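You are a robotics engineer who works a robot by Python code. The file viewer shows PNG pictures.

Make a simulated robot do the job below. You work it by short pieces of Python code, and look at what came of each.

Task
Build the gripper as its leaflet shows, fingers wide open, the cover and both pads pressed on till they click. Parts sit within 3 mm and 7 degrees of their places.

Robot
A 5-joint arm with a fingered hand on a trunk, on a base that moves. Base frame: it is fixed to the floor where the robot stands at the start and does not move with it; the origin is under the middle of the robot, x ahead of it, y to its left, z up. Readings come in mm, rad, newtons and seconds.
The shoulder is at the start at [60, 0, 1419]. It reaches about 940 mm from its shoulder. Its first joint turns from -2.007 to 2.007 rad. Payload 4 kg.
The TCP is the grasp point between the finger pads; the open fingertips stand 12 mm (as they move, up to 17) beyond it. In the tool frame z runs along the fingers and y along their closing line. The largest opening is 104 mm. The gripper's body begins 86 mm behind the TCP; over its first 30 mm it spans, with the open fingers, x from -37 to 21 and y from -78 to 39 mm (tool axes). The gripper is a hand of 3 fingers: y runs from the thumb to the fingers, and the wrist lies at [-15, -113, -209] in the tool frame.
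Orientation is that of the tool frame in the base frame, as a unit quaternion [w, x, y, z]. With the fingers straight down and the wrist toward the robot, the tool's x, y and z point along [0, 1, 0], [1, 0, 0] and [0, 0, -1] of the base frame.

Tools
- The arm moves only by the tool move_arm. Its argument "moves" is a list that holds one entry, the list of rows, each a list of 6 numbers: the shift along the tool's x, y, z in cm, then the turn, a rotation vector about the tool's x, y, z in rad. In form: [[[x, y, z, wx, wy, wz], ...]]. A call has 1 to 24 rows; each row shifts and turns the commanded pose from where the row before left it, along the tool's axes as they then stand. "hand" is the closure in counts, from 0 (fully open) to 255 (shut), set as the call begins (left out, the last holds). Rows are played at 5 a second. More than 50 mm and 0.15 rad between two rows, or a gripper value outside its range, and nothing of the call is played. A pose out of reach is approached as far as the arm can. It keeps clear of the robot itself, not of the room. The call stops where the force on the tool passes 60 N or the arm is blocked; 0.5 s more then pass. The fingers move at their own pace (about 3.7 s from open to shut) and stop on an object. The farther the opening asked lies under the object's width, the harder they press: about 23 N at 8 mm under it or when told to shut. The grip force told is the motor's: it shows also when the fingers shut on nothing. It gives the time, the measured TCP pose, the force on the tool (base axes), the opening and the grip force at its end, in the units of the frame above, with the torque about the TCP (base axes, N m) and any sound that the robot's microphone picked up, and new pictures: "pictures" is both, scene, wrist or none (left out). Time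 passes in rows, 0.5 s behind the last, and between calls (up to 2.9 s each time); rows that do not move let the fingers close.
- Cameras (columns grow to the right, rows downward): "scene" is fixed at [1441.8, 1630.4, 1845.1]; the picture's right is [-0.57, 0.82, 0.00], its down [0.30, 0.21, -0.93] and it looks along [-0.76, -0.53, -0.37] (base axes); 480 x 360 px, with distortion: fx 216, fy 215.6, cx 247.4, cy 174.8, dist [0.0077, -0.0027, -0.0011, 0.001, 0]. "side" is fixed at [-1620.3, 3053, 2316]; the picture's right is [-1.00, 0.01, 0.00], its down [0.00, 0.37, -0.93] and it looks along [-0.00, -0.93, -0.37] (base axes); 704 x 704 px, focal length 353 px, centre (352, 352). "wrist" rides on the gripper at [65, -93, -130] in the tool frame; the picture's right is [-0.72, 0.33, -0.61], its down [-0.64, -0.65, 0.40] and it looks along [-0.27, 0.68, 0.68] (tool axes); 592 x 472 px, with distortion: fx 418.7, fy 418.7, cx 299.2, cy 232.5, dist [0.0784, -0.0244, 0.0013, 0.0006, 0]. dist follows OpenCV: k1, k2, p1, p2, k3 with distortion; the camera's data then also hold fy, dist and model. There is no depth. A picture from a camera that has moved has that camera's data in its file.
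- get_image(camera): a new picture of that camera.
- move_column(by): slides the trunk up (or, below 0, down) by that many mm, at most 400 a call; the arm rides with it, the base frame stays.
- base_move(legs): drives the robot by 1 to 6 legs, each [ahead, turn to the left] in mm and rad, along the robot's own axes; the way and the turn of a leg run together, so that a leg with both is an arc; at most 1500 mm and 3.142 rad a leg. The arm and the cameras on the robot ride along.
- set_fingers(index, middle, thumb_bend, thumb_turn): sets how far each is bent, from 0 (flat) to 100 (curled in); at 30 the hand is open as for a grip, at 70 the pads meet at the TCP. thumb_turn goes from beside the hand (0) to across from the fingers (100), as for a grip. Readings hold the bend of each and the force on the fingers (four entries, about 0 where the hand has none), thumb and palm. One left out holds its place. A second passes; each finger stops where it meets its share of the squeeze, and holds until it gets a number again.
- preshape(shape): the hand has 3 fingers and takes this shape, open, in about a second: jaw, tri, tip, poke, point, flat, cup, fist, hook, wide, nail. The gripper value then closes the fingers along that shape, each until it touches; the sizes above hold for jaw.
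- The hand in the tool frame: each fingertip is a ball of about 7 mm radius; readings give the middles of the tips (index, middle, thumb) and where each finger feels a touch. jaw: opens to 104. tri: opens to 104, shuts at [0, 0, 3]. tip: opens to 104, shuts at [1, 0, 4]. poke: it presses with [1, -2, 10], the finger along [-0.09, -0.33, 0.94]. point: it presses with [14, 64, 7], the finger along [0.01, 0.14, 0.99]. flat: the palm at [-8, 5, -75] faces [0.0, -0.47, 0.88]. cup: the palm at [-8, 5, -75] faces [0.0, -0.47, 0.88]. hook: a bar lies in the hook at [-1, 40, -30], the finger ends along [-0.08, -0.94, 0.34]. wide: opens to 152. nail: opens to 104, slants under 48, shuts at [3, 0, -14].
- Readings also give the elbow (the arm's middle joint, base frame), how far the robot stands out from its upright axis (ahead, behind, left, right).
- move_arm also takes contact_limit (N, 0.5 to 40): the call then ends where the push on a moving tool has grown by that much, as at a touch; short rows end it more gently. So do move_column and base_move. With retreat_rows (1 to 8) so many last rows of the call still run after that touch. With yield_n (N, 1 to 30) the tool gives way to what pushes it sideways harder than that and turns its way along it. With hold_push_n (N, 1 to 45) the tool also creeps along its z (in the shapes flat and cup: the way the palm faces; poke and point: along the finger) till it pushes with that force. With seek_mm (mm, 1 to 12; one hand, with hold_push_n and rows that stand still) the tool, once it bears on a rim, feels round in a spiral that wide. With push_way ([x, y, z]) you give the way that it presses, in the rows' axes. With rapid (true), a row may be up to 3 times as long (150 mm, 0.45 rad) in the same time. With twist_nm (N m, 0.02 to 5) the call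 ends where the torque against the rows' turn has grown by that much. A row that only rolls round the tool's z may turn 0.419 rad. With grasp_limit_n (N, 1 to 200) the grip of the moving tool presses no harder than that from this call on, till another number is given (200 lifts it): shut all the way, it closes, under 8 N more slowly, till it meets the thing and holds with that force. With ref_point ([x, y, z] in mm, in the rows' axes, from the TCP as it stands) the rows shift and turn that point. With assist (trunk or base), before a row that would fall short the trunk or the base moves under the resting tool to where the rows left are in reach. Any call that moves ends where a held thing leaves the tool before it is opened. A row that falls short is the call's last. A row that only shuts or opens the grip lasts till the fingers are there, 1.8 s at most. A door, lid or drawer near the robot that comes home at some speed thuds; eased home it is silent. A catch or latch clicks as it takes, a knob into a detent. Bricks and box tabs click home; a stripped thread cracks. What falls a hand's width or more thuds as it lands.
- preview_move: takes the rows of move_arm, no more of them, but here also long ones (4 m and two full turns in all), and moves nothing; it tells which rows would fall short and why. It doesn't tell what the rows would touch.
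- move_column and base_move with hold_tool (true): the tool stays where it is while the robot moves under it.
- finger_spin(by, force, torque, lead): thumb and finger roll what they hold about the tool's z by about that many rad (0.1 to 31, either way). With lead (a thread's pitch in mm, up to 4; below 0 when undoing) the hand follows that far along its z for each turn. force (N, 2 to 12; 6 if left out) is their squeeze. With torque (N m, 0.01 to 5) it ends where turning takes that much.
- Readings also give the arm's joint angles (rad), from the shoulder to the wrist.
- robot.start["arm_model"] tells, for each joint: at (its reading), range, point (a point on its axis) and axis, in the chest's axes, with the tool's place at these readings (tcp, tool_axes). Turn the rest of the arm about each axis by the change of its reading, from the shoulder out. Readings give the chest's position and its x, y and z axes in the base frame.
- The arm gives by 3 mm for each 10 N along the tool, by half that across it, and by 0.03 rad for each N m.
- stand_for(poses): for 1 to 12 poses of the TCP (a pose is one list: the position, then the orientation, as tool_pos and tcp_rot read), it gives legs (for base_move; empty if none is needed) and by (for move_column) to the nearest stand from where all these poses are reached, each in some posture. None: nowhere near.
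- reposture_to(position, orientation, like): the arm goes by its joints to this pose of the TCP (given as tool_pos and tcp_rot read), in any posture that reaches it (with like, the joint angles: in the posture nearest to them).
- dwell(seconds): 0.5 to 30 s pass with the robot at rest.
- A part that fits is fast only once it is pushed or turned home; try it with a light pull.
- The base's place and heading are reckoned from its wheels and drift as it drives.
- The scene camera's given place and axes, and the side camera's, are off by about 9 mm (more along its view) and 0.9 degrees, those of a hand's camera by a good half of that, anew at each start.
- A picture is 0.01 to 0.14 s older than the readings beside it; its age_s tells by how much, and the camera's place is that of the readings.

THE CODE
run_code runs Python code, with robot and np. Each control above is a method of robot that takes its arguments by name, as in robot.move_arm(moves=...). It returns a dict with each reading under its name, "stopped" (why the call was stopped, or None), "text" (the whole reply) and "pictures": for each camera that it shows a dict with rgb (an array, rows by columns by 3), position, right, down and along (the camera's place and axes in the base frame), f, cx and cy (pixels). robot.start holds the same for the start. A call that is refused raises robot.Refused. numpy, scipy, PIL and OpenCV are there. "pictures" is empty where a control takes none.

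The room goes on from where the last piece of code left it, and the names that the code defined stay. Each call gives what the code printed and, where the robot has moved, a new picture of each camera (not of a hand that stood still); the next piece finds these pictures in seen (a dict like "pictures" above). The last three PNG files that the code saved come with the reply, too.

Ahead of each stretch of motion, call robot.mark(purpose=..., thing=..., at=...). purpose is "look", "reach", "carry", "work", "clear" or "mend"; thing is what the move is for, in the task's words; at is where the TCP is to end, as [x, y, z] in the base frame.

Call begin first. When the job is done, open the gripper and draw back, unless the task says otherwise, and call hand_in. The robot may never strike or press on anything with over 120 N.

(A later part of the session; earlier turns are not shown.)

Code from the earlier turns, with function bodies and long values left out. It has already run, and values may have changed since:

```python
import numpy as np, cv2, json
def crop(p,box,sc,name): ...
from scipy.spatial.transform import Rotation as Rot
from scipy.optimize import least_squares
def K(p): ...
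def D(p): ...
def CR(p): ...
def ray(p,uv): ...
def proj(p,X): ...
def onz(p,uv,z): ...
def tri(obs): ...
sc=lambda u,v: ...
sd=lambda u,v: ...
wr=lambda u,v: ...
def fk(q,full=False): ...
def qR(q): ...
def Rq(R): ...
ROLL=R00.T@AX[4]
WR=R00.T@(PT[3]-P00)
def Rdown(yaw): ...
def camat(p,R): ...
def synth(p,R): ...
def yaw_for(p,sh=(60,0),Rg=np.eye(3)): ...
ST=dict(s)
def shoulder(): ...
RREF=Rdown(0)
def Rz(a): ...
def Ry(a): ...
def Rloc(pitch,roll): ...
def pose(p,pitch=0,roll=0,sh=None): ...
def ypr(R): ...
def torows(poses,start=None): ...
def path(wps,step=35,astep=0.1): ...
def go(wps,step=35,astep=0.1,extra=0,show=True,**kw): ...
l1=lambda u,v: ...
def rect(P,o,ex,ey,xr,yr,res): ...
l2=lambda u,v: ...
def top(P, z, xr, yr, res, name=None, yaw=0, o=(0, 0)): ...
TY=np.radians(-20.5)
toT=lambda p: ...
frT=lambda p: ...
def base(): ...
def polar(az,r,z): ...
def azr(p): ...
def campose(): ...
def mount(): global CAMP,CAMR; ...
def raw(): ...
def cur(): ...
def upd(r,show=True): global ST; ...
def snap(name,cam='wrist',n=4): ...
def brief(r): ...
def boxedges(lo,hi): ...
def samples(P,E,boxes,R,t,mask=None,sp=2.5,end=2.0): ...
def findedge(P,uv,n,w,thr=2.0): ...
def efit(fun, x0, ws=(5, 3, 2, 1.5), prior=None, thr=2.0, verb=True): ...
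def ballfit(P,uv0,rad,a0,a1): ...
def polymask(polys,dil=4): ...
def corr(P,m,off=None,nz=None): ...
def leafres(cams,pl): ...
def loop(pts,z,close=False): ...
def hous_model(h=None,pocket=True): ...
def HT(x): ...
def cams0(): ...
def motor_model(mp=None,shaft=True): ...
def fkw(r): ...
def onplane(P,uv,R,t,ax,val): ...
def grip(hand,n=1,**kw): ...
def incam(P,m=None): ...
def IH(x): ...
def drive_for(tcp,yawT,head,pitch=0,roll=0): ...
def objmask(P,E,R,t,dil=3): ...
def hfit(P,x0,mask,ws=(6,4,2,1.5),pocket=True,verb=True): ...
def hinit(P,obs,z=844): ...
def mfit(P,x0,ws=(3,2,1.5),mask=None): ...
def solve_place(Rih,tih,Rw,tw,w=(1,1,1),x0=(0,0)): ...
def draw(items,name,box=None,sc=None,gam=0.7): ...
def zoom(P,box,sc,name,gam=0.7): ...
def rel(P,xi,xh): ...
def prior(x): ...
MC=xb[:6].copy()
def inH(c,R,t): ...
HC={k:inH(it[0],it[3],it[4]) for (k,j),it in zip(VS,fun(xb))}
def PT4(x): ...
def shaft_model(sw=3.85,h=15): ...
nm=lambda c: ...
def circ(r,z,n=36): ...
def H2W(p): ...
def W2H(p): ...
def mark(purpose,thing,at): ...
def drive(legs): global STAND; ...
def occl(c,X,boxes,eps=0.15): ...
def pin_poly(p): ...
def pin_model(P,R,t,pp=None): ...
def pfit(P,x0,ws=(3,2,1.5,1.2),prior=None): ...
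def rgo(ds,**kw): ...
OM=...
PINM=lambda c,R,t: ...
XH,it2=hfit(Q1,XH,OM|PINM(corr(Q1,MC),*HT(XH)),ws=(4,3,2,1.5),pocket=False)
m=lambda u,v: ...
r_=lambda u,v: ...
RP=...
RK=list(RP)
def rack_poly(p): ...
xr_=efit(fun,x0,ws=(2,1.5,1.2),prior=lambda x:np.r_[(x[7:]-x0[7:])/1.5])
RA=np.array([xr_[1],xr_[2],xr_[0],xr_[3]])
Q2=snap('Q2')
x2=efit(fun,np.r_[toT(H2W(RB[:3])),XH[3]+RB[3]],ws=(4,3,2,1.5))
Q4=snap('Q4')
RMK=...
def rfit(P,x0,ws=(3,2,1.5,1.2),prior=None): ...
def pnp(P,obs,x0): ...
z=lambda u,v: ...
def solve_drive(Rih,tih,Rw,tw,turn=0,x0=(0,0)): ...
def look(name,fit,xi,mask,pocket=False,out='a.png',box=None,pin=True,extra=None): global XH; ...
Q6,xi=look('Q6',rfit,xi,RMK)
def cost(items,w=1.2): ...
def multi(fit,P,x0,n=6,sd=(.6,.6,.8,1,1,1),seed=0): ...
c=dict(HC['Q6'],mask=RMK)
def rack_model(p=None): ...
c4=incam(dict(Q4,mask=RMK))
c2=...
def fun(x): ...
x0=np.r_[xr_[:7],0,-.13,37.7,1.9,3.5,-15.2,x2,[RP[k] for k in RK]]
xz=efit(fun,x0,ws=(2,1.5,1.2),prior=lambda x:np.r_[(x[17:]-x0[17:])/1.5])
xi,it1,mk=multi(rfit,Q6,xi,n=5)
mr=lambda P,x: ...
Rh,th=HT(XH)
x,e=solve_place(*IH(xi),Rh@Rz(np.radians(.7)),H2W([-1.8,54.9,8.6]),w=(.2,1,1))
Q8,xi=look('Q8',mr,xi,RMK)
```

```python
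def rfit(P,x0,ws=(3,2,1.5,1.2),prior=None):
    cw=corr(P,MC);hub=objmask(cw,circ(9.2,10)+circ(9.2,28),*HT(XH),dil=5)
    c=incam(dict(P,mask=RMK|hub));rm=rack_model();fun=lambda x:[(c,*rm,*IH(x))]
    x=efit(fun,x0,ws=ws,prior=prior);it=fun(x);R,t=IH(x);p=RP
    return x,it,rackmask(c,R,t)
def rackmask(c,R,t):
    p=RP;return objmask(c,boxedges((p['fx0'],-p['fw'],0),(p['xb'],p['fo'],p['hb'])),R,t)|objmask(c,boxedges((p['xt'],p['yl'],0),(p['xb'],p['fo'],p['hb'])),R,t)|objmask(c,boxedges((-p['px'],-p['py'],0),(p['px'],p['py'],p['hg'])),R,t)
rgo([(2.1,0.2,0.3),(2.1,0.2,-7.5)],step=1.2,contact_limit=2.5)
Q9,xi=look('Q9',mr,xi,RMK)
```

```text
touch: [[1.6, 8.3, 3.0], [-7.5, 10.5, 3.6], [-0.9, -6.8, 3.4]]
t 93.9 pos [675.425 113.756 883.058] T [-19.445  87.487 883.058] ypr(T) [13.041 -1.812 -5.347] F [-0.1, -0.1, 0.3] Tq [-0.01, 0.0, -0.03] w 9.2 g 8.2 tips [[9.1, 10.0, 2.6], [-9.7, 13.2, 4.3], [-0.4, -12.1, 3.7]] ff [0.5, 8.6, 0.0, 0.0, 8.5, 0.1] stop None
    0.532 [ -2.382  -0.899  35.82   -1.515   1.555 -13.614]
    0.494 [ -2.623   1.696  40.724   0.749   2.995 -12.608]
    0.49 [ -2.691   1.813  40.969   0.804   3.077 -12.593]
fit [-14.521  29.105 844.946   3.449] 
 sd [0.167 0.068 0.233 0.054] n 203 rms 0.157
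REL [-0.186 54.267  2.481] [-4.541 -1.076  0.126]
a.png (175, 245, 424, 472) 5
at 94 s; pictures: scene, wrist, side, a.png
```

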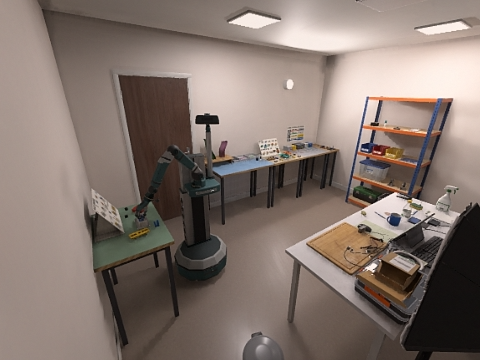

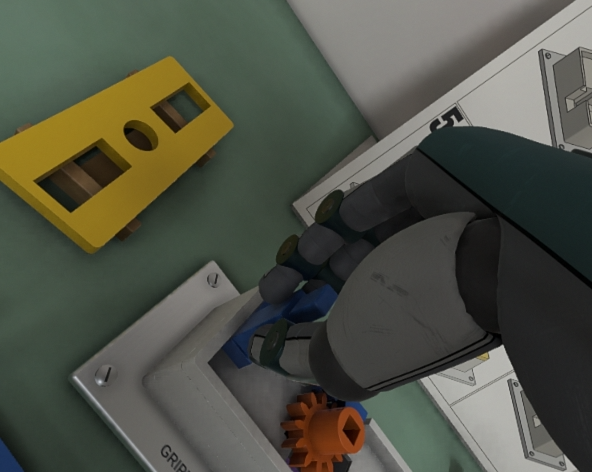

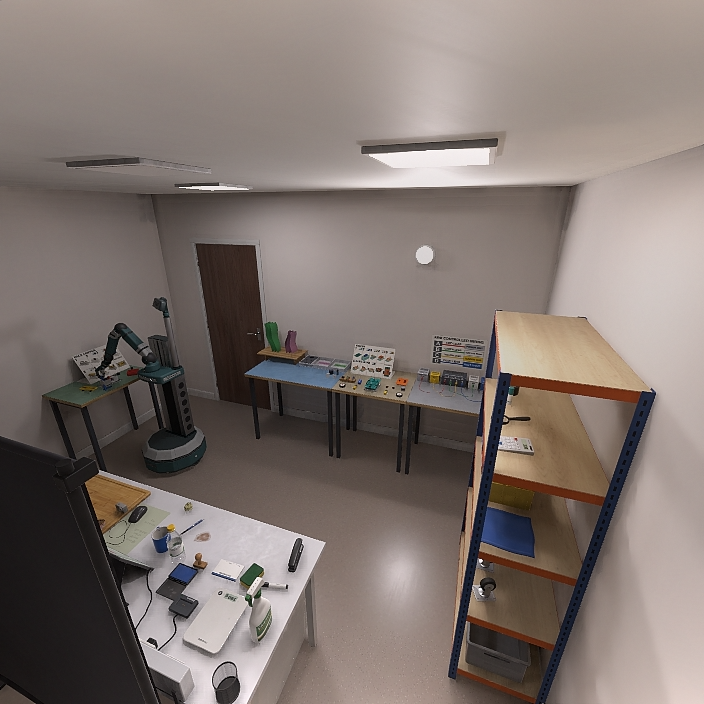

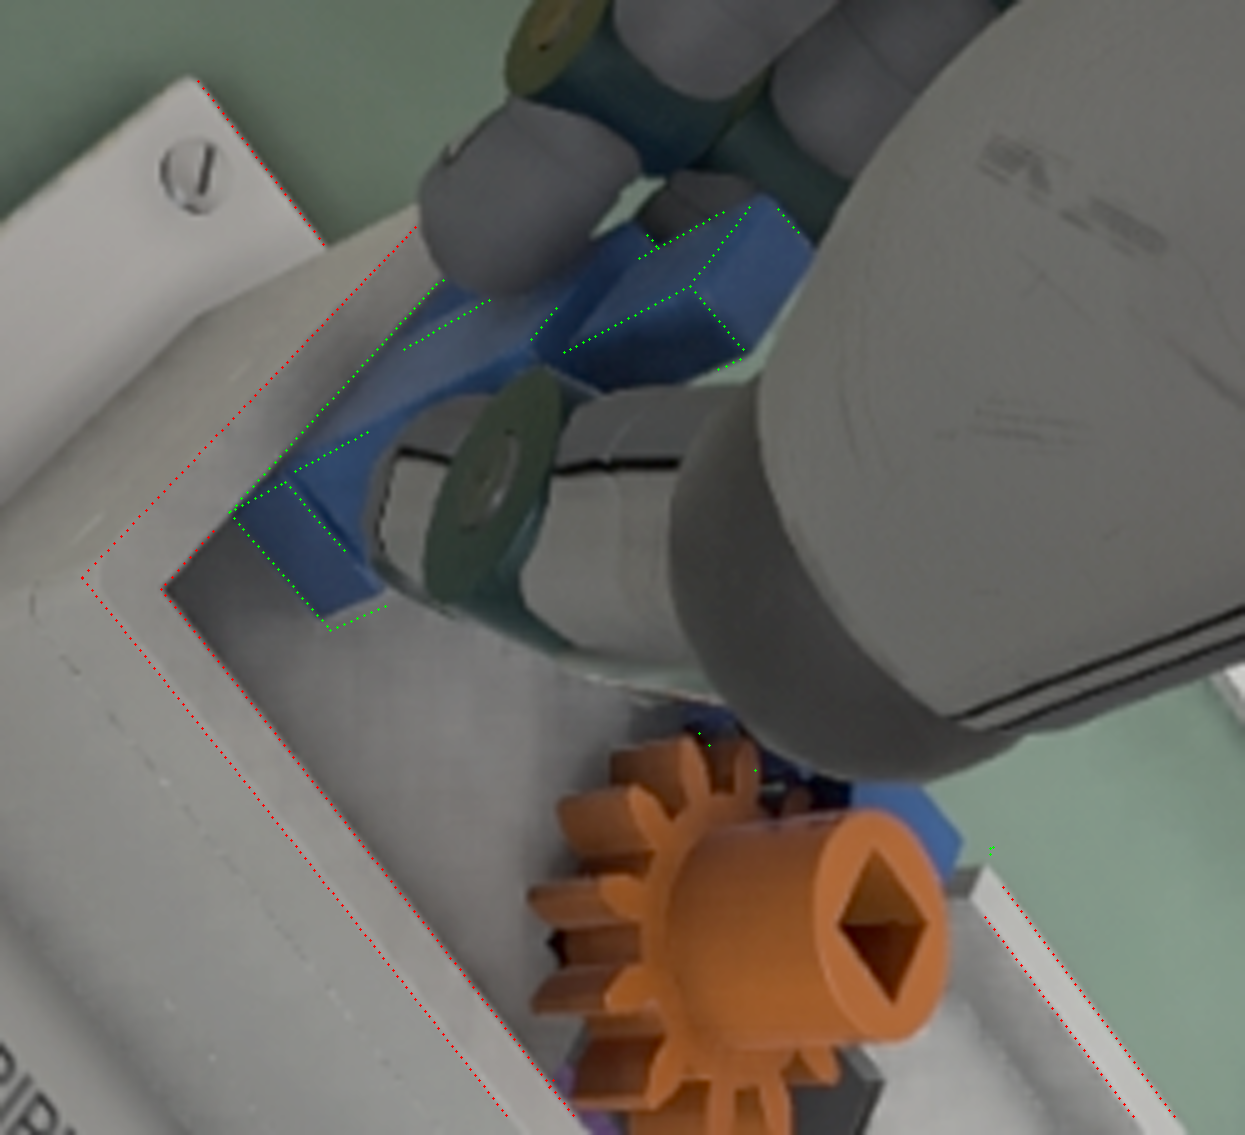

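```python
def ypr(R,p=None):
    p=cur()[0] if p is None else p
    w=p+R@WR-shoulder();y0=np.arctan2(w[1],w[0]);a=R@ROLL;a0=RREF@ROLL
    yaw=y0
    if np.hypot(a[0],a[1])>.35:
        yaw=np.arctan2(a[1],a[0]);yaw+=np.pi*np.round((y0-yaw)/np.pi)
    pitch=np.arctan2(-a[2],a[0]*np.cos(yaw)+a[1]*np.sin(yaw))-np.arctan2(-a0[2],a0[0])
    return yaw,pitch,Rot.from_matrix((Rz(yaw)@Ry(pitch)@RREF).T@R).as_rotvec()@ROLL
rgo([(0,-0.6,-1.2)],step=0.7,contact_limit=2)
p,R=cur();mark('clear','rack (gripper finger)',p+[0,0,45])
rows=[[0]*6]*2+torows(path([(*(p+[0,0,45]),)],step=15))
r=upd(robot.move_arm(moves=[rows],hand=150),False);brief(r)
R1=snap('R1');crop(R1,(0,0,592,472),2.5,'a.png')
```

```text
touch: [[2.9, 9.3, 2.6], [-6.8, 9.7, 3.8], [-0.7, -6.7, 4.3]]
t 94.5 pos [676.882 113.116 882.49 ] T [-17.856  87.397 882.49 ] ypr(T) [12.967 -1.889 -5.339] F [-0.1, 0.4, 0.3] Tq [-0.02, -0.02, -0.01] w 9.3 g 7.9 tips [[8.7, 11.4, 2.9], [-8.5, 13.8, 3.4], [-0.4, -12.1, 3.7]] ff [0.8, 9.0, 0.0, 0.0, 8.9, 0.1] stop None
t 96.9 pos [674.087 113.221 926.367] T [-20.51   86.517 926.367] ypr(T) [12.979 -1.945 -5.308] F [0.2, -0.2, 0.6] Tq [0.0, 0.0, -0.01] w 41.7 g 0.1 tips [[9.4, 27.9, 4.0], [-8.2, 28.0, 3.8], [-0.1, -29.9, 3.6]] ff [0.1, 0.1, 0.1, 0.0, 0.1, 0.0] stop None
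at 97 s; pictures: scene, wrist, side, a.png
```

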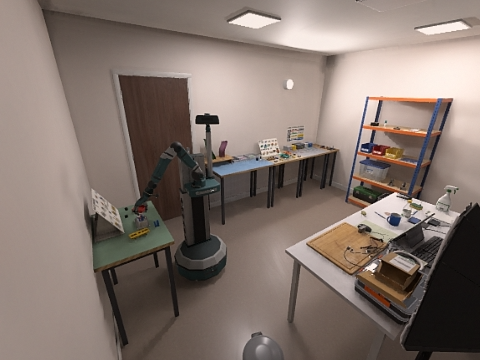

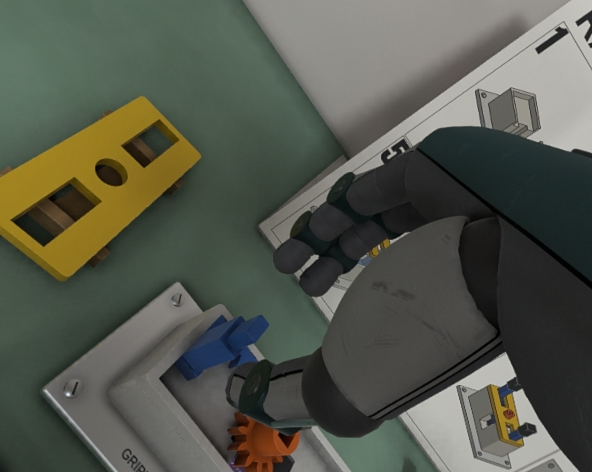

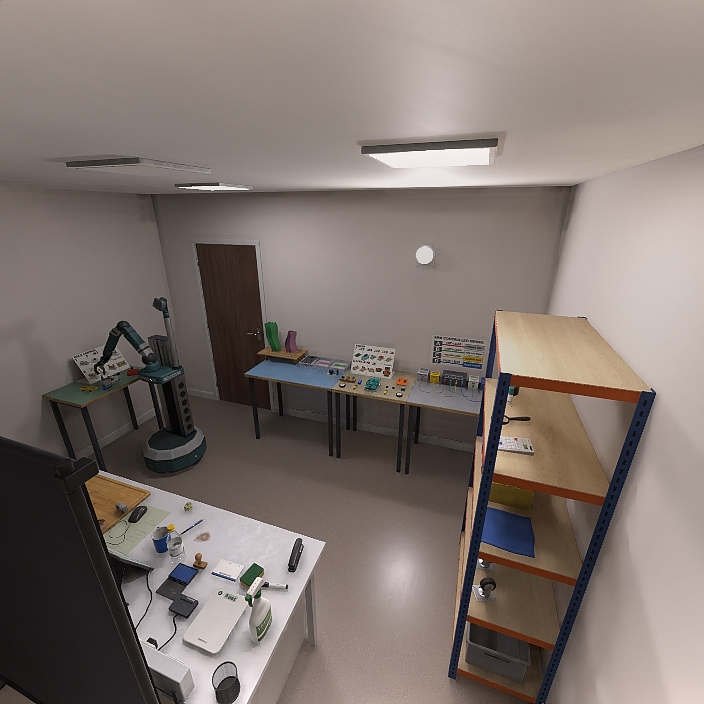

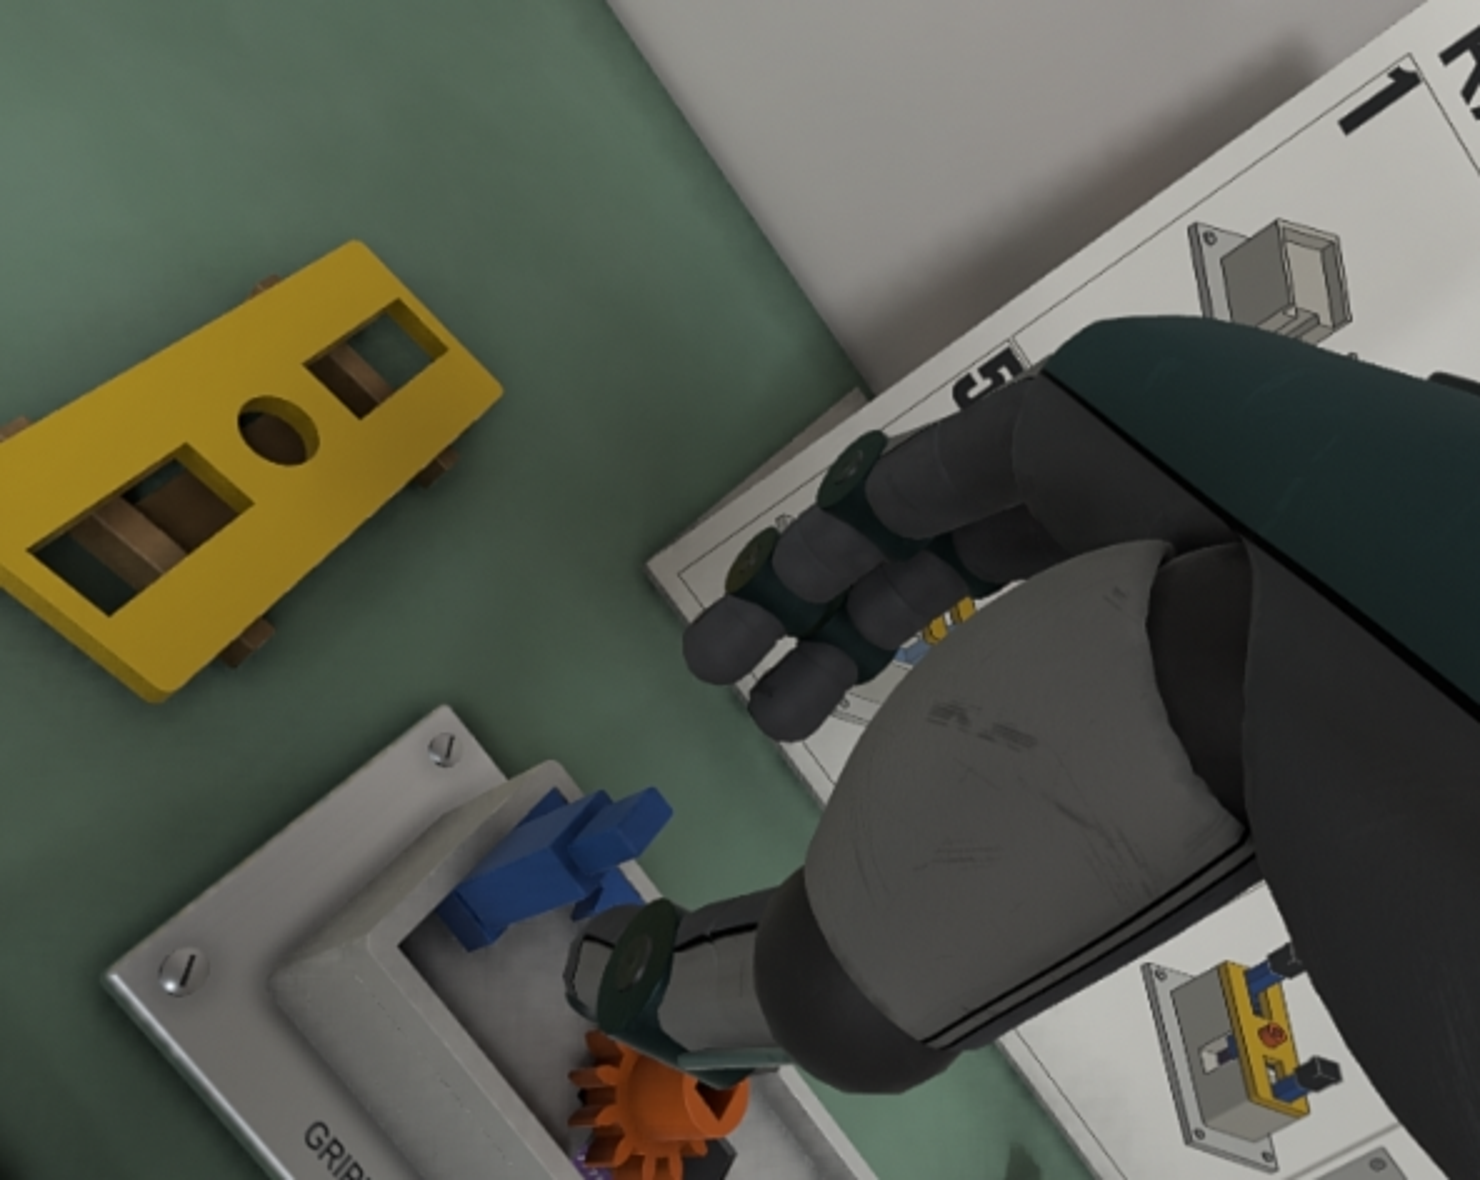

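```python
def hboxes(t,flip=False):
    out=[]
    for lo,hi in hous_model()[1]:
        a,b=np.array(lo)-t,np.array(hi)-t
        if flip: a,b=a*[-1,-1,1],b*[-1,-1,1]
        out.append((np.minimum(a,b)-[.3,.3,0],np.maximum(a,b)+[.3,.3,0.3 if hi[2]>1 else 0]))
    return out
def H6(x,flip=False): return Rot.from_rotvec(np.radians(x[3:6])).as_matrix()@Rz(np.pi*flip),np.array(x[:3],float)
RBH=np.array([0,55.3,0,0,0,0.])
def rbm(c): Rh,th=HT(XH);R,t=H6(RBH);return rackmask(c,Rh@R,th+Rh@t)
c=corr(R1,MC);XH,it2=hfit(R1,XH,OM|PINM(c,*HT(XH))|rbm(c),ws=(4,3,2,1.5),pocket=False);HC['R1']=dict(inH(it2[0][0],*HT(XH)),mask=OM|PINM(c,*HT(XH)))
E,B=rack_model();B=B+hboxes(RBH[:3])
fun=lambda x:[(HC['R1'],E,B,*H6(x))]
x=efit(fun,RBH,ws=(3,2,1.5));draw(fun(x),'a.png')
g=H2W(RA[:3]+[-0.3,0,36]);ro=np.radians(20);Rg=pose(g,0,ro);g=H2W(RA[:3]+[0,0,33])-Rg@[-0.6,0.7,4];print(np.degrees(np.arctan2(Rg[1,1],Rg[0,1])-TY)-XH[3],Rg[2])
f=lambda x:pose(g,x[0],ro)[2,1];pi=least_squares(f,[0.]).x[0];print(np.degrees(pi))
mark('reach','rack (gripper finger)',g)
go([(*H2W([-50,85,80]),pi/2,ro/2,28),(*(g+[0,0,48]),pi,ro,24),(*g,pi,ro,12)],show=False)
R2=snap('R2');c=corr(dict(R2,mask=OM),MC)
fun=lambda x:[(c,*rack_model(),*HT(x))]
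x2=efit(fun,np.r_[toT(H2W(RA[:3])),XH[3]+RA[3]],ws=(5,4,3,2,1.5));draw(fun(x2),'b.png',box=(180,230,380,420));print(R2['tR'].T@(frT(x2[:3])+[0,0,33]-R2['tp']))
```

```text
fit [-13.964  28.758 844.027   3.315] 
 sd [0.168 0.071 0.286 0.053] n 154 rms 0.169
fit [ 0.332 56.636  0.599  0.04  -0.525  0.011] 
 sd [0.319 0.153 0.524 0.111 0.141 0.282] n 150 rms 0.222
a.png (157, 298, 284, 395) 10
1.795058054454767 [ 0.206 -0.029 -0.978]
-1.7275209646005198
t 99.3 pos [601.615 201.41  838.119] T [-119.277  143.741  838.119] ypr(T) [20.815 -1.8   19.757] F [-0.1, 0.7, -0.4] Tq [0.01, -0.01, 0.01] w 41.7 g 0.2 tips [[9.4, 27.9, 4.0], [-8.2, 28.0, 3.8], [-0.1, -29.9, 3.6]] ff [0.0, 0.0, 0.1, 0.1, 0.0, 0.1] stop None
fit [-119.012  142.218  798.174   -1.546] 
 sd [0.392 0.097 0.576 0.18 ] n 153 rms 0.232
b.png (180, 230, 380, 420) 6
[-2.976  0.114  6.461]
at 99 s; pictures: scene, wrist, side, a.png, b.png
```

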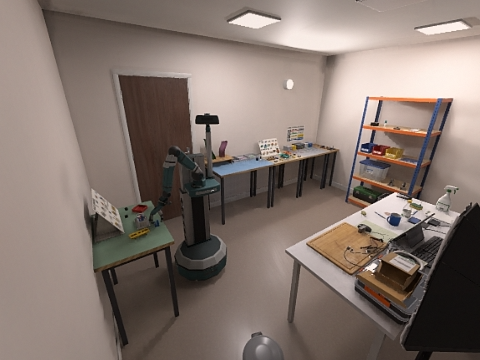

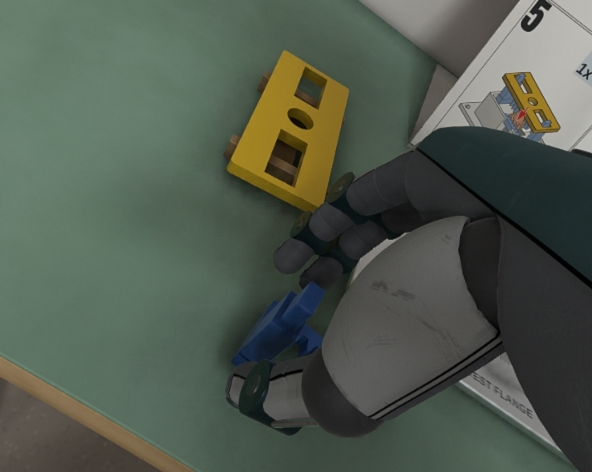

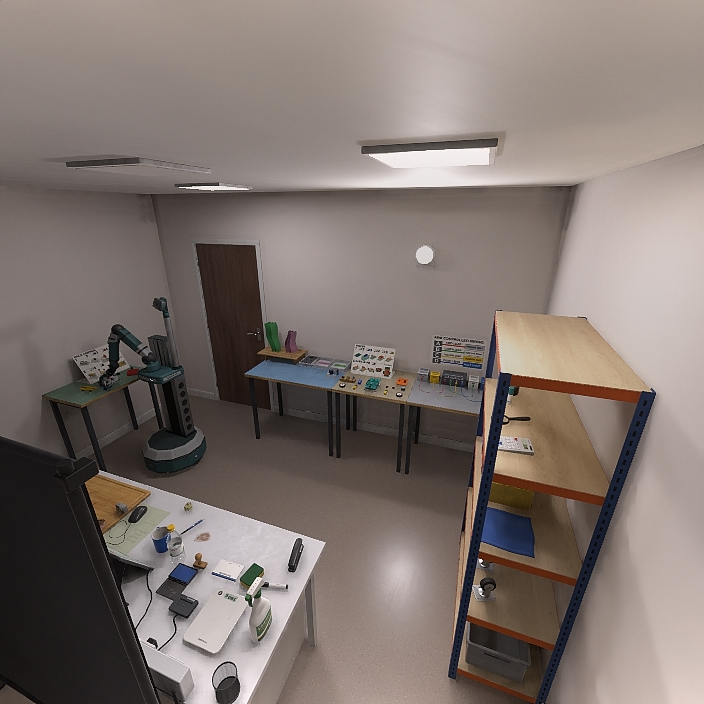

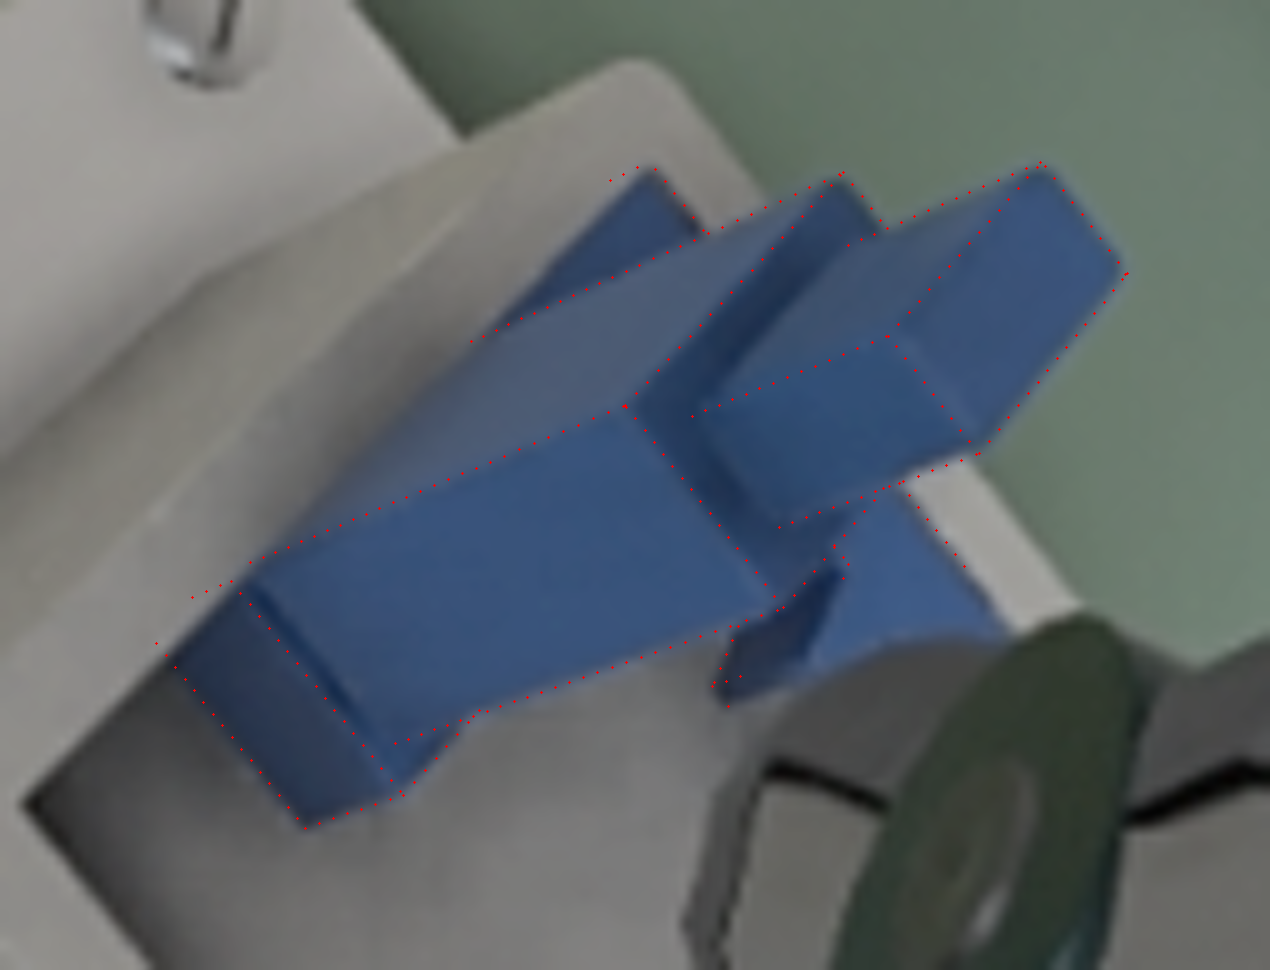

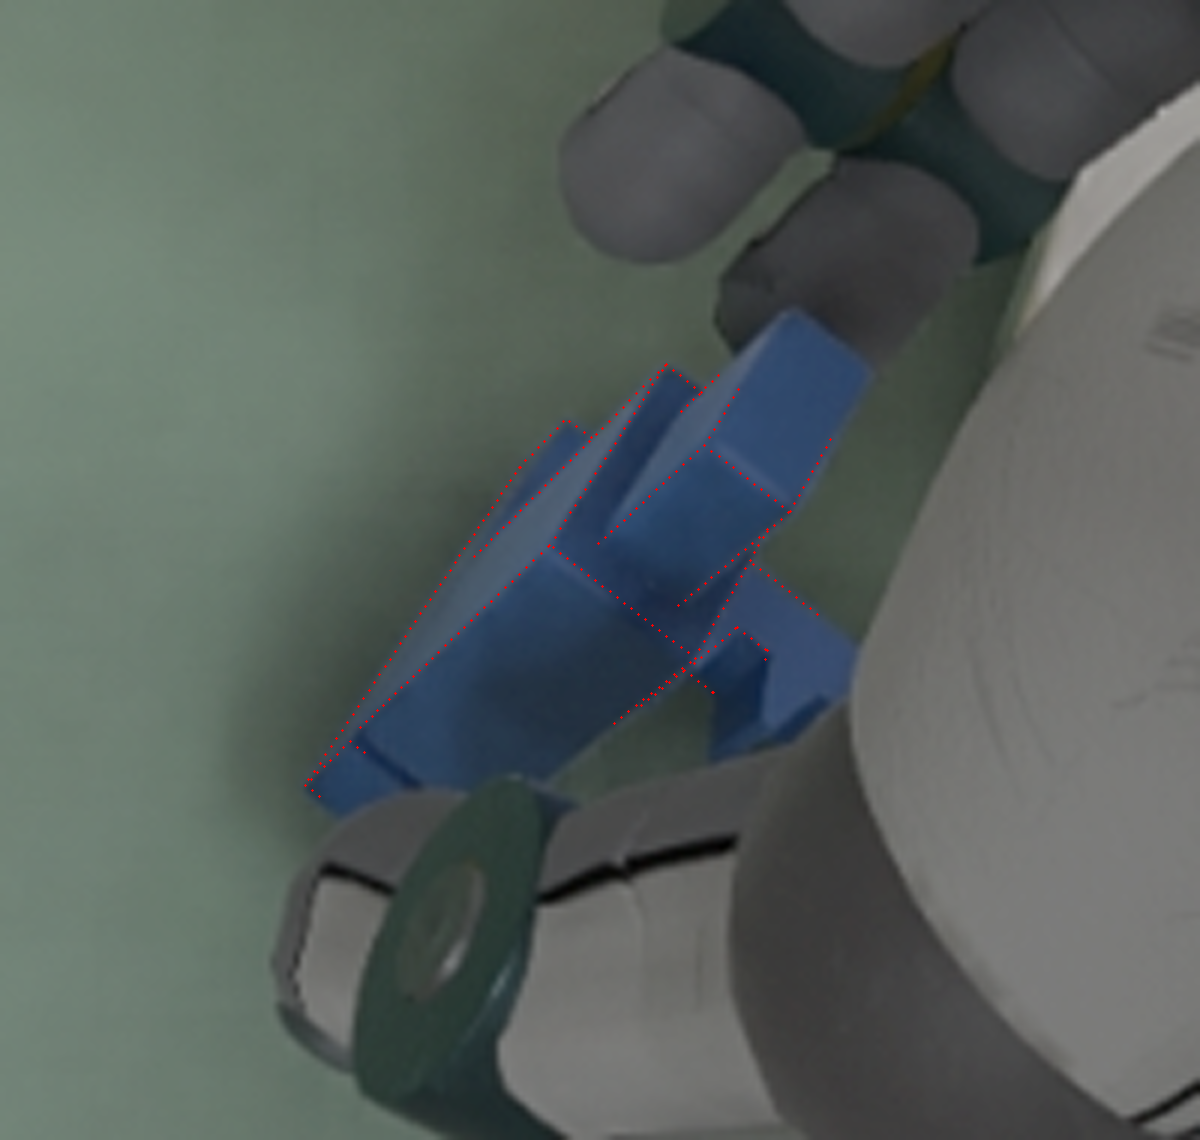

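```python
RBH=np.array([0.3,56.4,0,0,0,0.])
grip(255,3,grasp_limit_n=8)
R3=snap('R3')
mark('carry','rack (gripper finger)',H2W([0,-55.7,37]))
rgo([(0,0,10,0,0,5),(0,0,40,0,0,15)])
R4=snap('R4');zoom(R4,(200,260,390,450),6,'b.png')
```

```text
mean force: [-0.11, 0.18, 0.37]
   touch: [[3.4, 4.9, 0.7], [-6.5, 6.9, 5.6], [-0.3, -9.7, 2.8]]
t 101.4 pos [601.202 201.148 838.595] T [-119.573  143.351  838.595] ypr(T) [20.787 -1.83  19.707] F [0.0, 0.2, 1.0] Tq [0.0, -0.03, -0.02] w 6.8 g 5.5 tips [[8.0, 5.6, 4.6], [-8.9, 12.0, 4.6], [0.9, -15.3, 2.8]] ff [1.6, 5.7, 0.0, 0.1, 6.1, 0.0] stop None
   touch: [[3.6, 3.3, 2.4], [-7.3, 7.0, 4.9], [-0.8, -9.5, 3.2]]
t 102.8 pos [602.296 200.942 878.394] T [-118.476  143.541  878.394] ypr(T) [20.73  -1.872 19.646] F [0.2, -0.9, 1.1] Tq [0.02, 0.01, -0.01] w 7.9 g 5.5 tips [[8.1, 5.0, 2.8], [-8.9, 12.0, 4.6], [0.1, -15.1, 3.2]] ff [0.8, 6.5, 0.1, 0.1, 6.9, 0.1] stop None
at 103 s; pictures: scene, wrist, side, b.png
```

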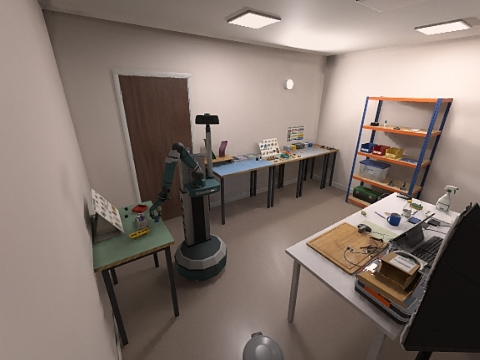

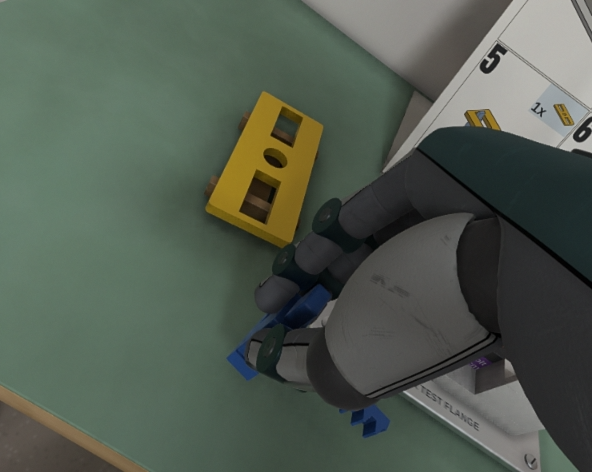

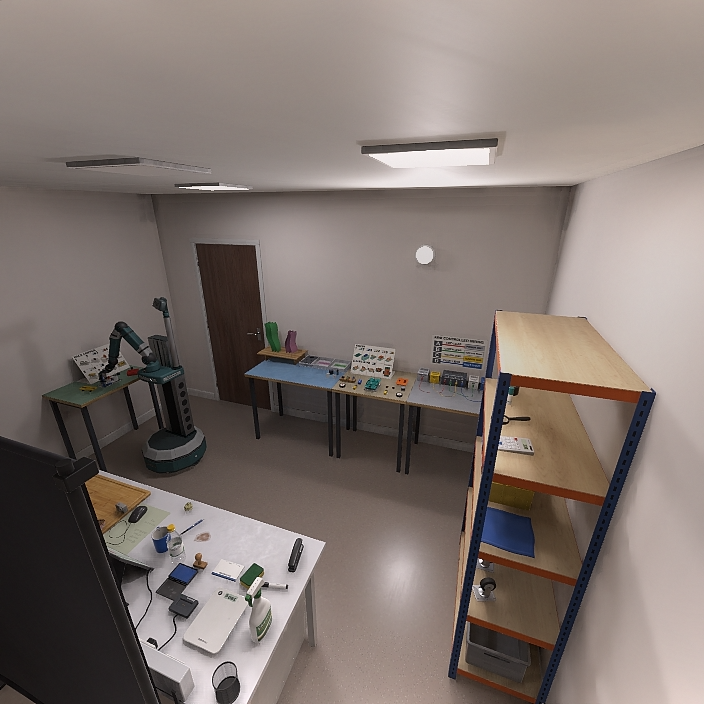

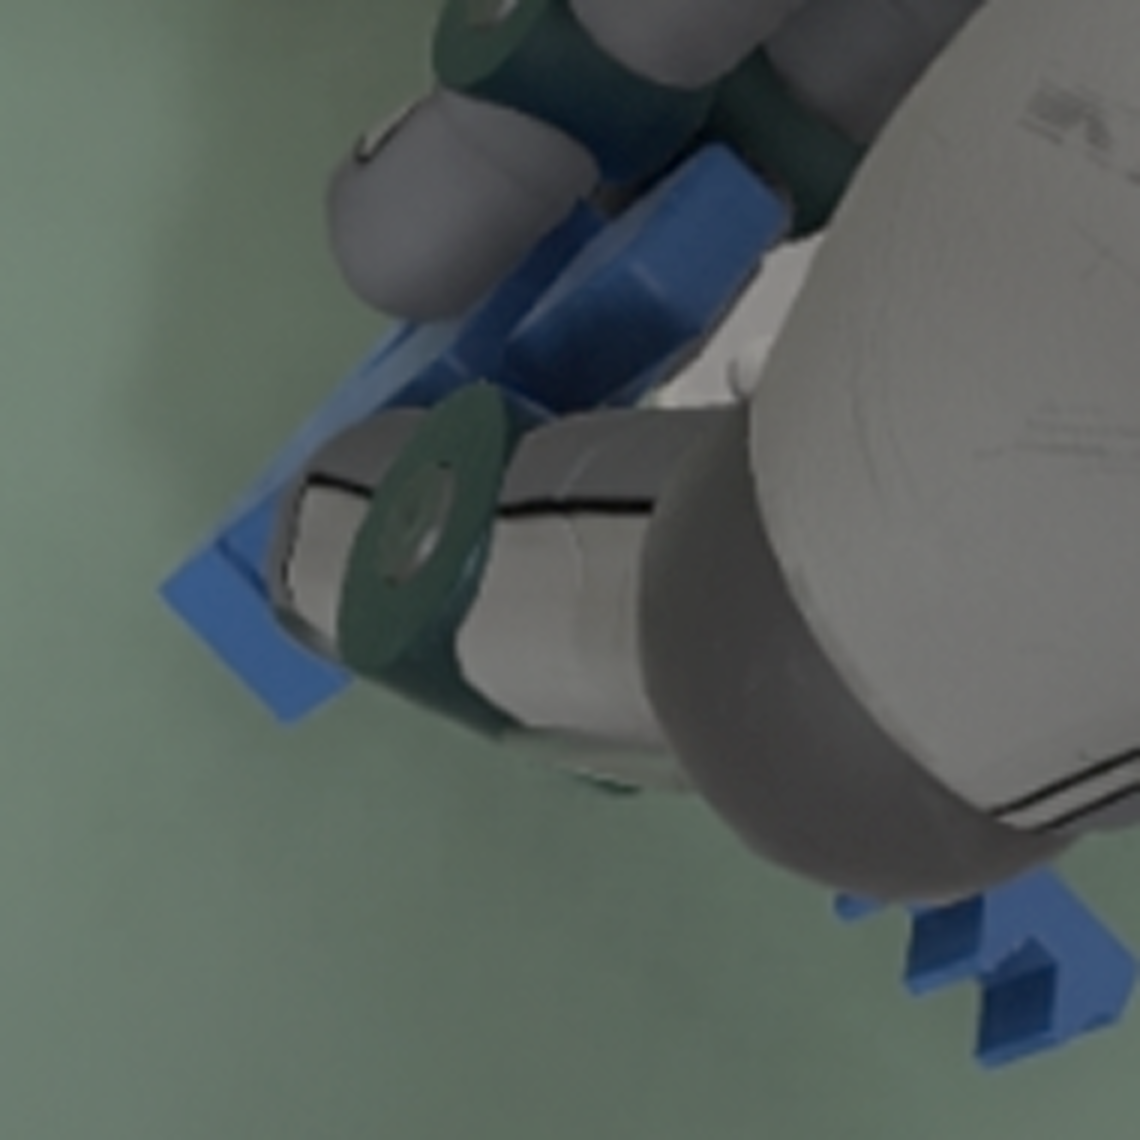

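```python
z=lambda u,v:(200+u/6-.42,260+v/6-.42)
RMK=polymask([[[245,360],[247,342],[256,331],[270,328],[281,323],[290,330],[325,327],[327,312],[345,280],[380,240],[592,200],[592,472],[565,472],[520,410],[503,350],[385,398],[356,410],[335,406],[313,392],[285,384],[255,369]],[[254,295],[275,258],[335,190],[415,148],[438,126],[592,148],[592,250],[338,298],[332,292],[320,281],[296,291],[277,312],[262,310]]],2)
xi=pnp(R4,[((-9.85,6,0),z(158,590)),((-9.85,-8,0),z(288,726)),((-9.85,6,9.8),z(212,543)),((6.1,3.2,59.4),z(715,140)),((6.1,-3.2,59.4),z(792,210)),((24,-72,9.8),z(1140,972))],[-5,0,37,-10,0,-18])
xi,it1,mk=mr(R4,xi);draw(it1,'a.png')
Rh,th=HT(XH);print(rel(R4,xi,XH))
def ikq(p,R,sh=None,head=None):
    sh=shoulder() if sh is None else sh;head=base()[2] if head is None else head
    w=p+R@WR-sh;yaw=np.arctan2(w[1],w[0]);r=np.hypot(w[0],w[1]);d=np.hypot(r,w[2]);l1,l2=341.4,356.6
    el=np.arccos(np.clip((d*d-l1*l1-l2*l2)/(2*l1*l2),-1,1));q2=np.arctan2(r,w[2])-np.arctan2(l2*np.sin(el),l1+l2*np.cos(el))
    a=R@ROLL;q4=np.arctan2(a[0]*np.cos(yaw)+a[1]*np.sin(yaw),a[2])%(2*np.pi)-q2-el
    return np.array([head-yaw,q2,el,q4,d])
print(ikq(*cur()),ST['joint angles'])
def solve_stand(Rih,tih,Rw,tw,xs,x0):
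    def f(x):
        R=pose(x[:3],x[3],x[4],sh=H2W([xs,x[5],266]));return np.r_[x[:3]+R@tih-tw,np.degrees(Rot.from_matrix(Rw.T@R@Rih).as_rotvec())]
    return least_squares(f,np.r_[tw,x0],x_scale=[1,1,1,.01,.01,10]).x
RW=Rh@Rz(np.pi)@Rot.from_rotvec([np.radians(-2),0,0]).as_matrix()
for xs in(-528,-490,-475):
    x=solve_stand(*IH(xi),RW,H2W([0,-55.7,10]),xs,[1.3,-2.8,-300]);print(xs,np.degrees(x[3:5]),x[5],ikq(x[:3],pose(x[:3],x[3],x[4],sh=H2W([xs,x[5],266])),H2W([xs,x[5],266])))
print(W2H([*base()[:2],0]),np.degrees(base()[2]-TY)-XH[3])
print('table edge',onz(HC['Q1'],(0,279),-44.1),onz(HC['Q1'],(255,471),-44.1),'corner',onz(HC['W0'],(240,385),-44.1))
```

```text
pnp [ -8.22   -2.103  37.753  -8.981   1.737 -14.7  ] [-0.078 -0.11  -0.01   0.093  0.075  0.068  0.532 -0.2   -0.553  0.183  0.04  -0.037]
    0.697 [ -7.497  -2.752  36.534  -8.809   1.526 -14.158]
    0.688 [ -7.659  -2.509  36.902  -8.96    0.956 -14.22 ]
    0.688 [ -7.659  -2.509  36.901  -8.96    0.956 -14.221]
a.png (210, 272, 404, 453) 6
(array([-100.332,  120.929,   -2.935]), array([  3.283,   2.869, -12.062]))
[  1.203   0.555   2.14   -0.232 335.41 ] [1.203, 0.445, 0.0, 2.354, 0.0, -0.337, 0.346]
-528 [  76.573 -169.615] -253.17904433942402 [  1.122   1.415   0.354   2.064 687.113]
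-490 [  76.573 -169.615] -237.54808718849696 [  1.122   1.2     0.777   1.856 646.037]
-475 [  76.573 -169.615] -231.37797252365718 [  1.122   1.142   0.892   1.799 629.824]
[-530.278 -103.525 -844.027] 86.62762182163215
table edge [-149.921   86.91   -44.1  ] [-150.398  -82.464  -44.1  ] corner [-152.637 -376.608  -44.1  ]
at 103 s; pictures: a.png
```

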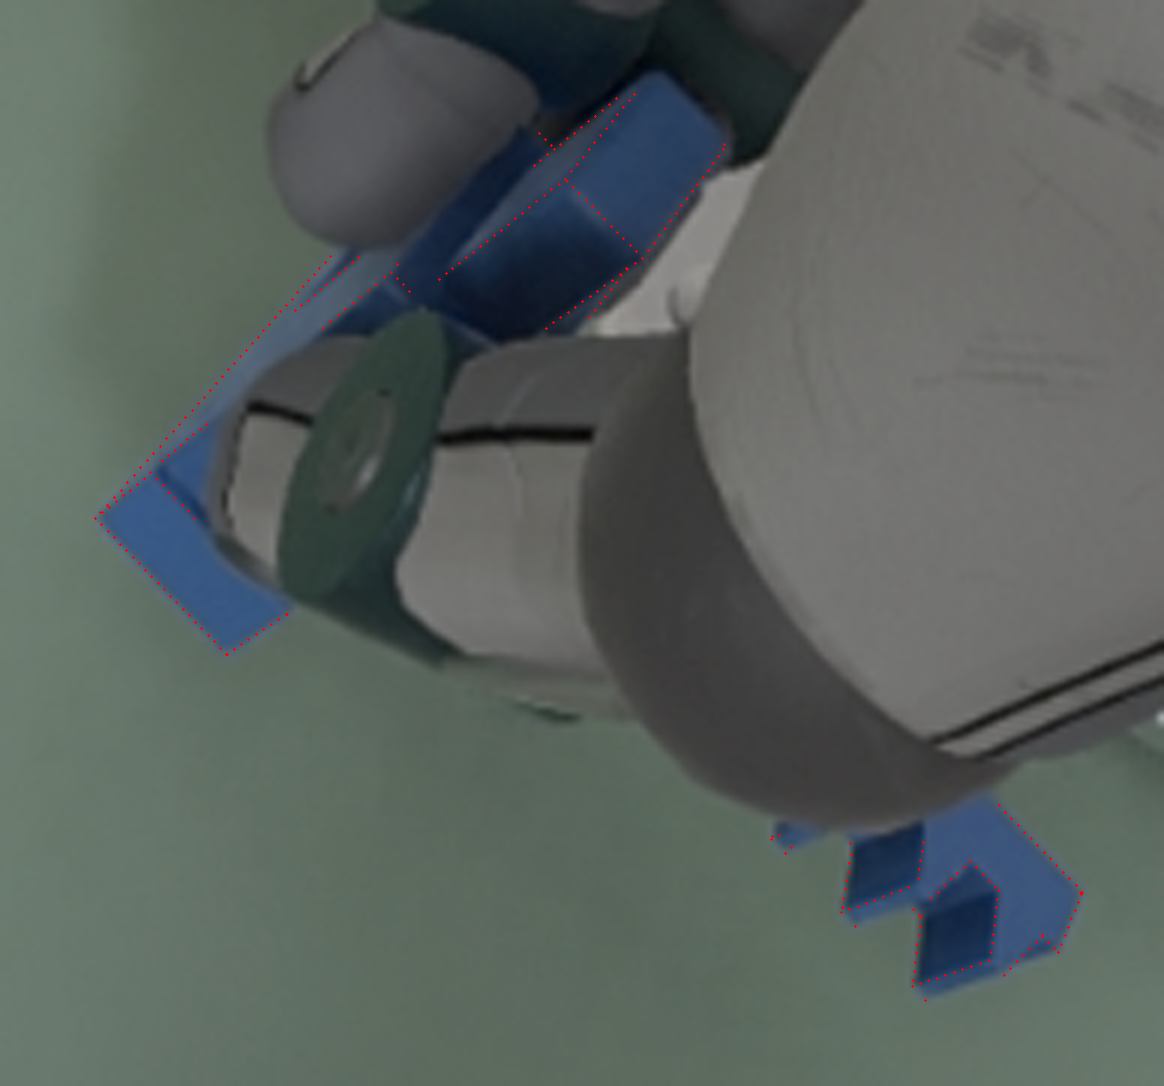

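```python
tg=H2W([-125,95,120])
ps=path([(*H2W([-110,112,85]),np.radians(8),np.radians(-4),30),(*tg,np.radians(76.5),np.radians(-167),30)],astep=0.135)
print(len(ps));rows=torows(ps);print(max(np.linalg.norm(r[3:]) for r in rows))
for p_,R_ in ps[::3]+[ps[-1]]: print(ikq(p_,R_)+[0,-.11,.214,-.105,0],np.degrees(np.arccos((R_@IH(xi)[0])[2,2])))
```

```text
26
0.14912889234898571
[  1.2     0.398   2.334  -0.226 341.565] 3.9830243302119968
[  1.184   0.292   2.253   0.09  365.815] 14.925803954302145
[  1.155   0.334   2.121   0.343 404.331] 27.66385699056729
[  1.125   0.389   2.002   0.569 437.233] 36.431569245111724
[  1.101   0.445   1.902   0.777 463.96 ] 40.27610069803239
[  1.086   0.496   1.816   0.974 485.919] 38.74091814113365
[  1.084   0.547   1.736   1.167 505.542] 31.99578672042669
[  1.095   0.601   1.652   1.359 525.249] 20.74526766067987
[  1.118   0.666   1.557   1.552 546.558] 5.967170781190861
[  1.128   0.692   1.522   1.617 554.084] 0.8830833897535179
at 103 s; pictures: none, as the robot has not moved
```

```python
ps=path([(*H2W([-110,112,85]),np.radians(8),np.radians(-4),30),(*tg,np.radians(76.5),np.radians(-167),30)],astep=0.147)
rows=torows(ps);print(len(rows),max(np.linalg.norm(r[3:]) for r in rows))
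pv=robot.preview_move(moves=[rows]);print(pv['text'])
```

```text
25 0.15623138329184902
Traceback (most recent call last):
  File "code66", line 4, in <module>
    pv=robot.preview_move(moves=[rows]);print(pv['text'])
Refused: the rows must be a list of 1 to 24 entries
at 103 s; pictures: none, as the robot has not moved
```

```python
ps=path([(*H2W([-110,112,85]),np.radians(8),np.radians(-4),30),(*tg,np.radians(76.5),np.radians(-167),30)],astep=0.155)
rows=torows(ps);print(len(rows),max(np.linalg.norm(r[3:]) for r in rows))
pv=robot.preview_move(moves=[rows]);print(pv['text'])
```

```text
23 0.16403726412454245
every row is in reach
fingertips at the last pose, as now bent (base frame): [[563.0, 175.0, 963.0], [557.0, 192.0, 959.0], [583.0, 181.0, 961.0]]
at 103 s; pictures: scene, wrist, side
```

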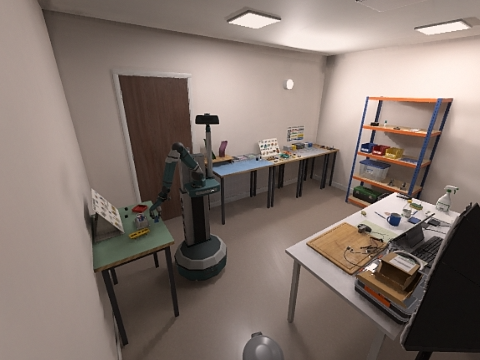

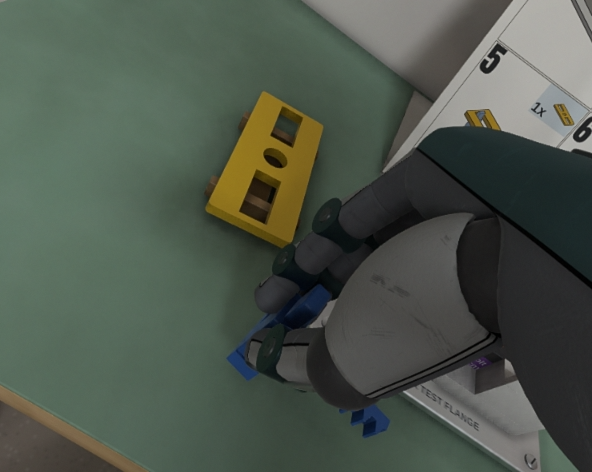

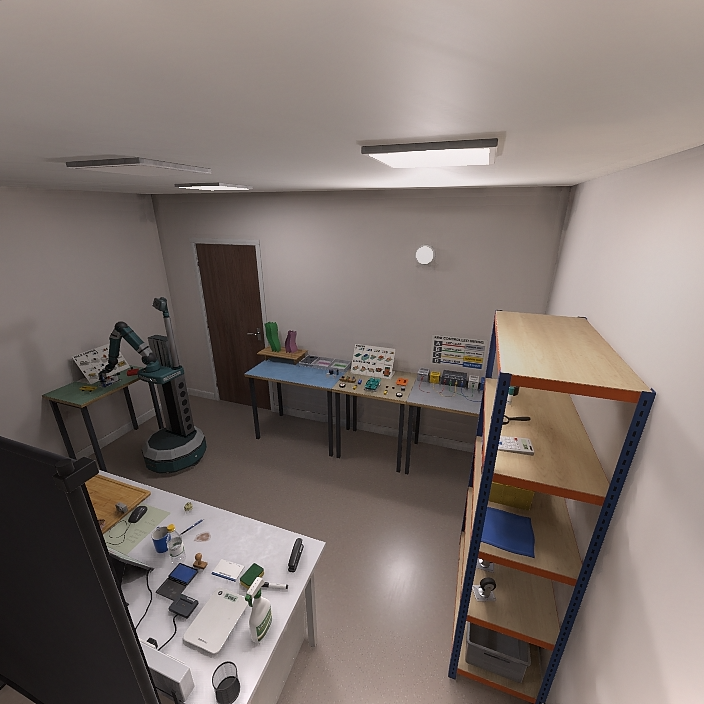

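```python
r=upd(robot.move_arm(moves=[rows],rapid=True),False);brief(r);print(r['joint angles'])
R5=snap('R5');xi,it1,mk=mr(R5,xi);draw(it1,'a.png');print(rel(R5,xi,XH))
x=solve_stand(*IH(xi),RW,H2W([0,-55.7,10]),-494,[1.3,-2.8,-300]);print(np.degrees(x[3:5]),x[5])
```

```text
touch: [[1.8, 5.2, 0.9], [-7.0, 7.8, 5.4], [-2.2, -9.5, 3.6]]
t 107.9 pos [568.425 182.188 963.991] T [-143.634  114.113  963.991] ypr(T) [  24.796   76.53  -168.115] F [0.5, 0.4, 0.6] Tq [0.01, 0.01, -0.04] w 7.8 g 7.9 tips [[8.1, 5.0, 2.8], [-8.2, 12.1, 5.4], [-0.4, -15.3, 3.8]] ff [0.9, 8.9, 0.0, 0.0, 9.0, 0.0] stop None
[1.134, 0.691, 0.0, 1.522, 0.0, 1.62, -2.934]
    0.66 [ -8.05   -3.214  36.948  -8.998   2.594 -12.146]
    0.66 [ -8.05   -3.214  36.948  -8.998   2.594 -12.146]
    0.656 [ -8.034  -3.277  36.878  -8.975   2.829 -12.133]
a.png (210, 272, 405, 449) 6
(array([-123.257,   96.184,   82.193]), array([   2.095,    2.259, -179.927]))
[  77.577 -169.666] -219.25180285356868
at 108 s; pictures: scene, wrist, side, a.png
```

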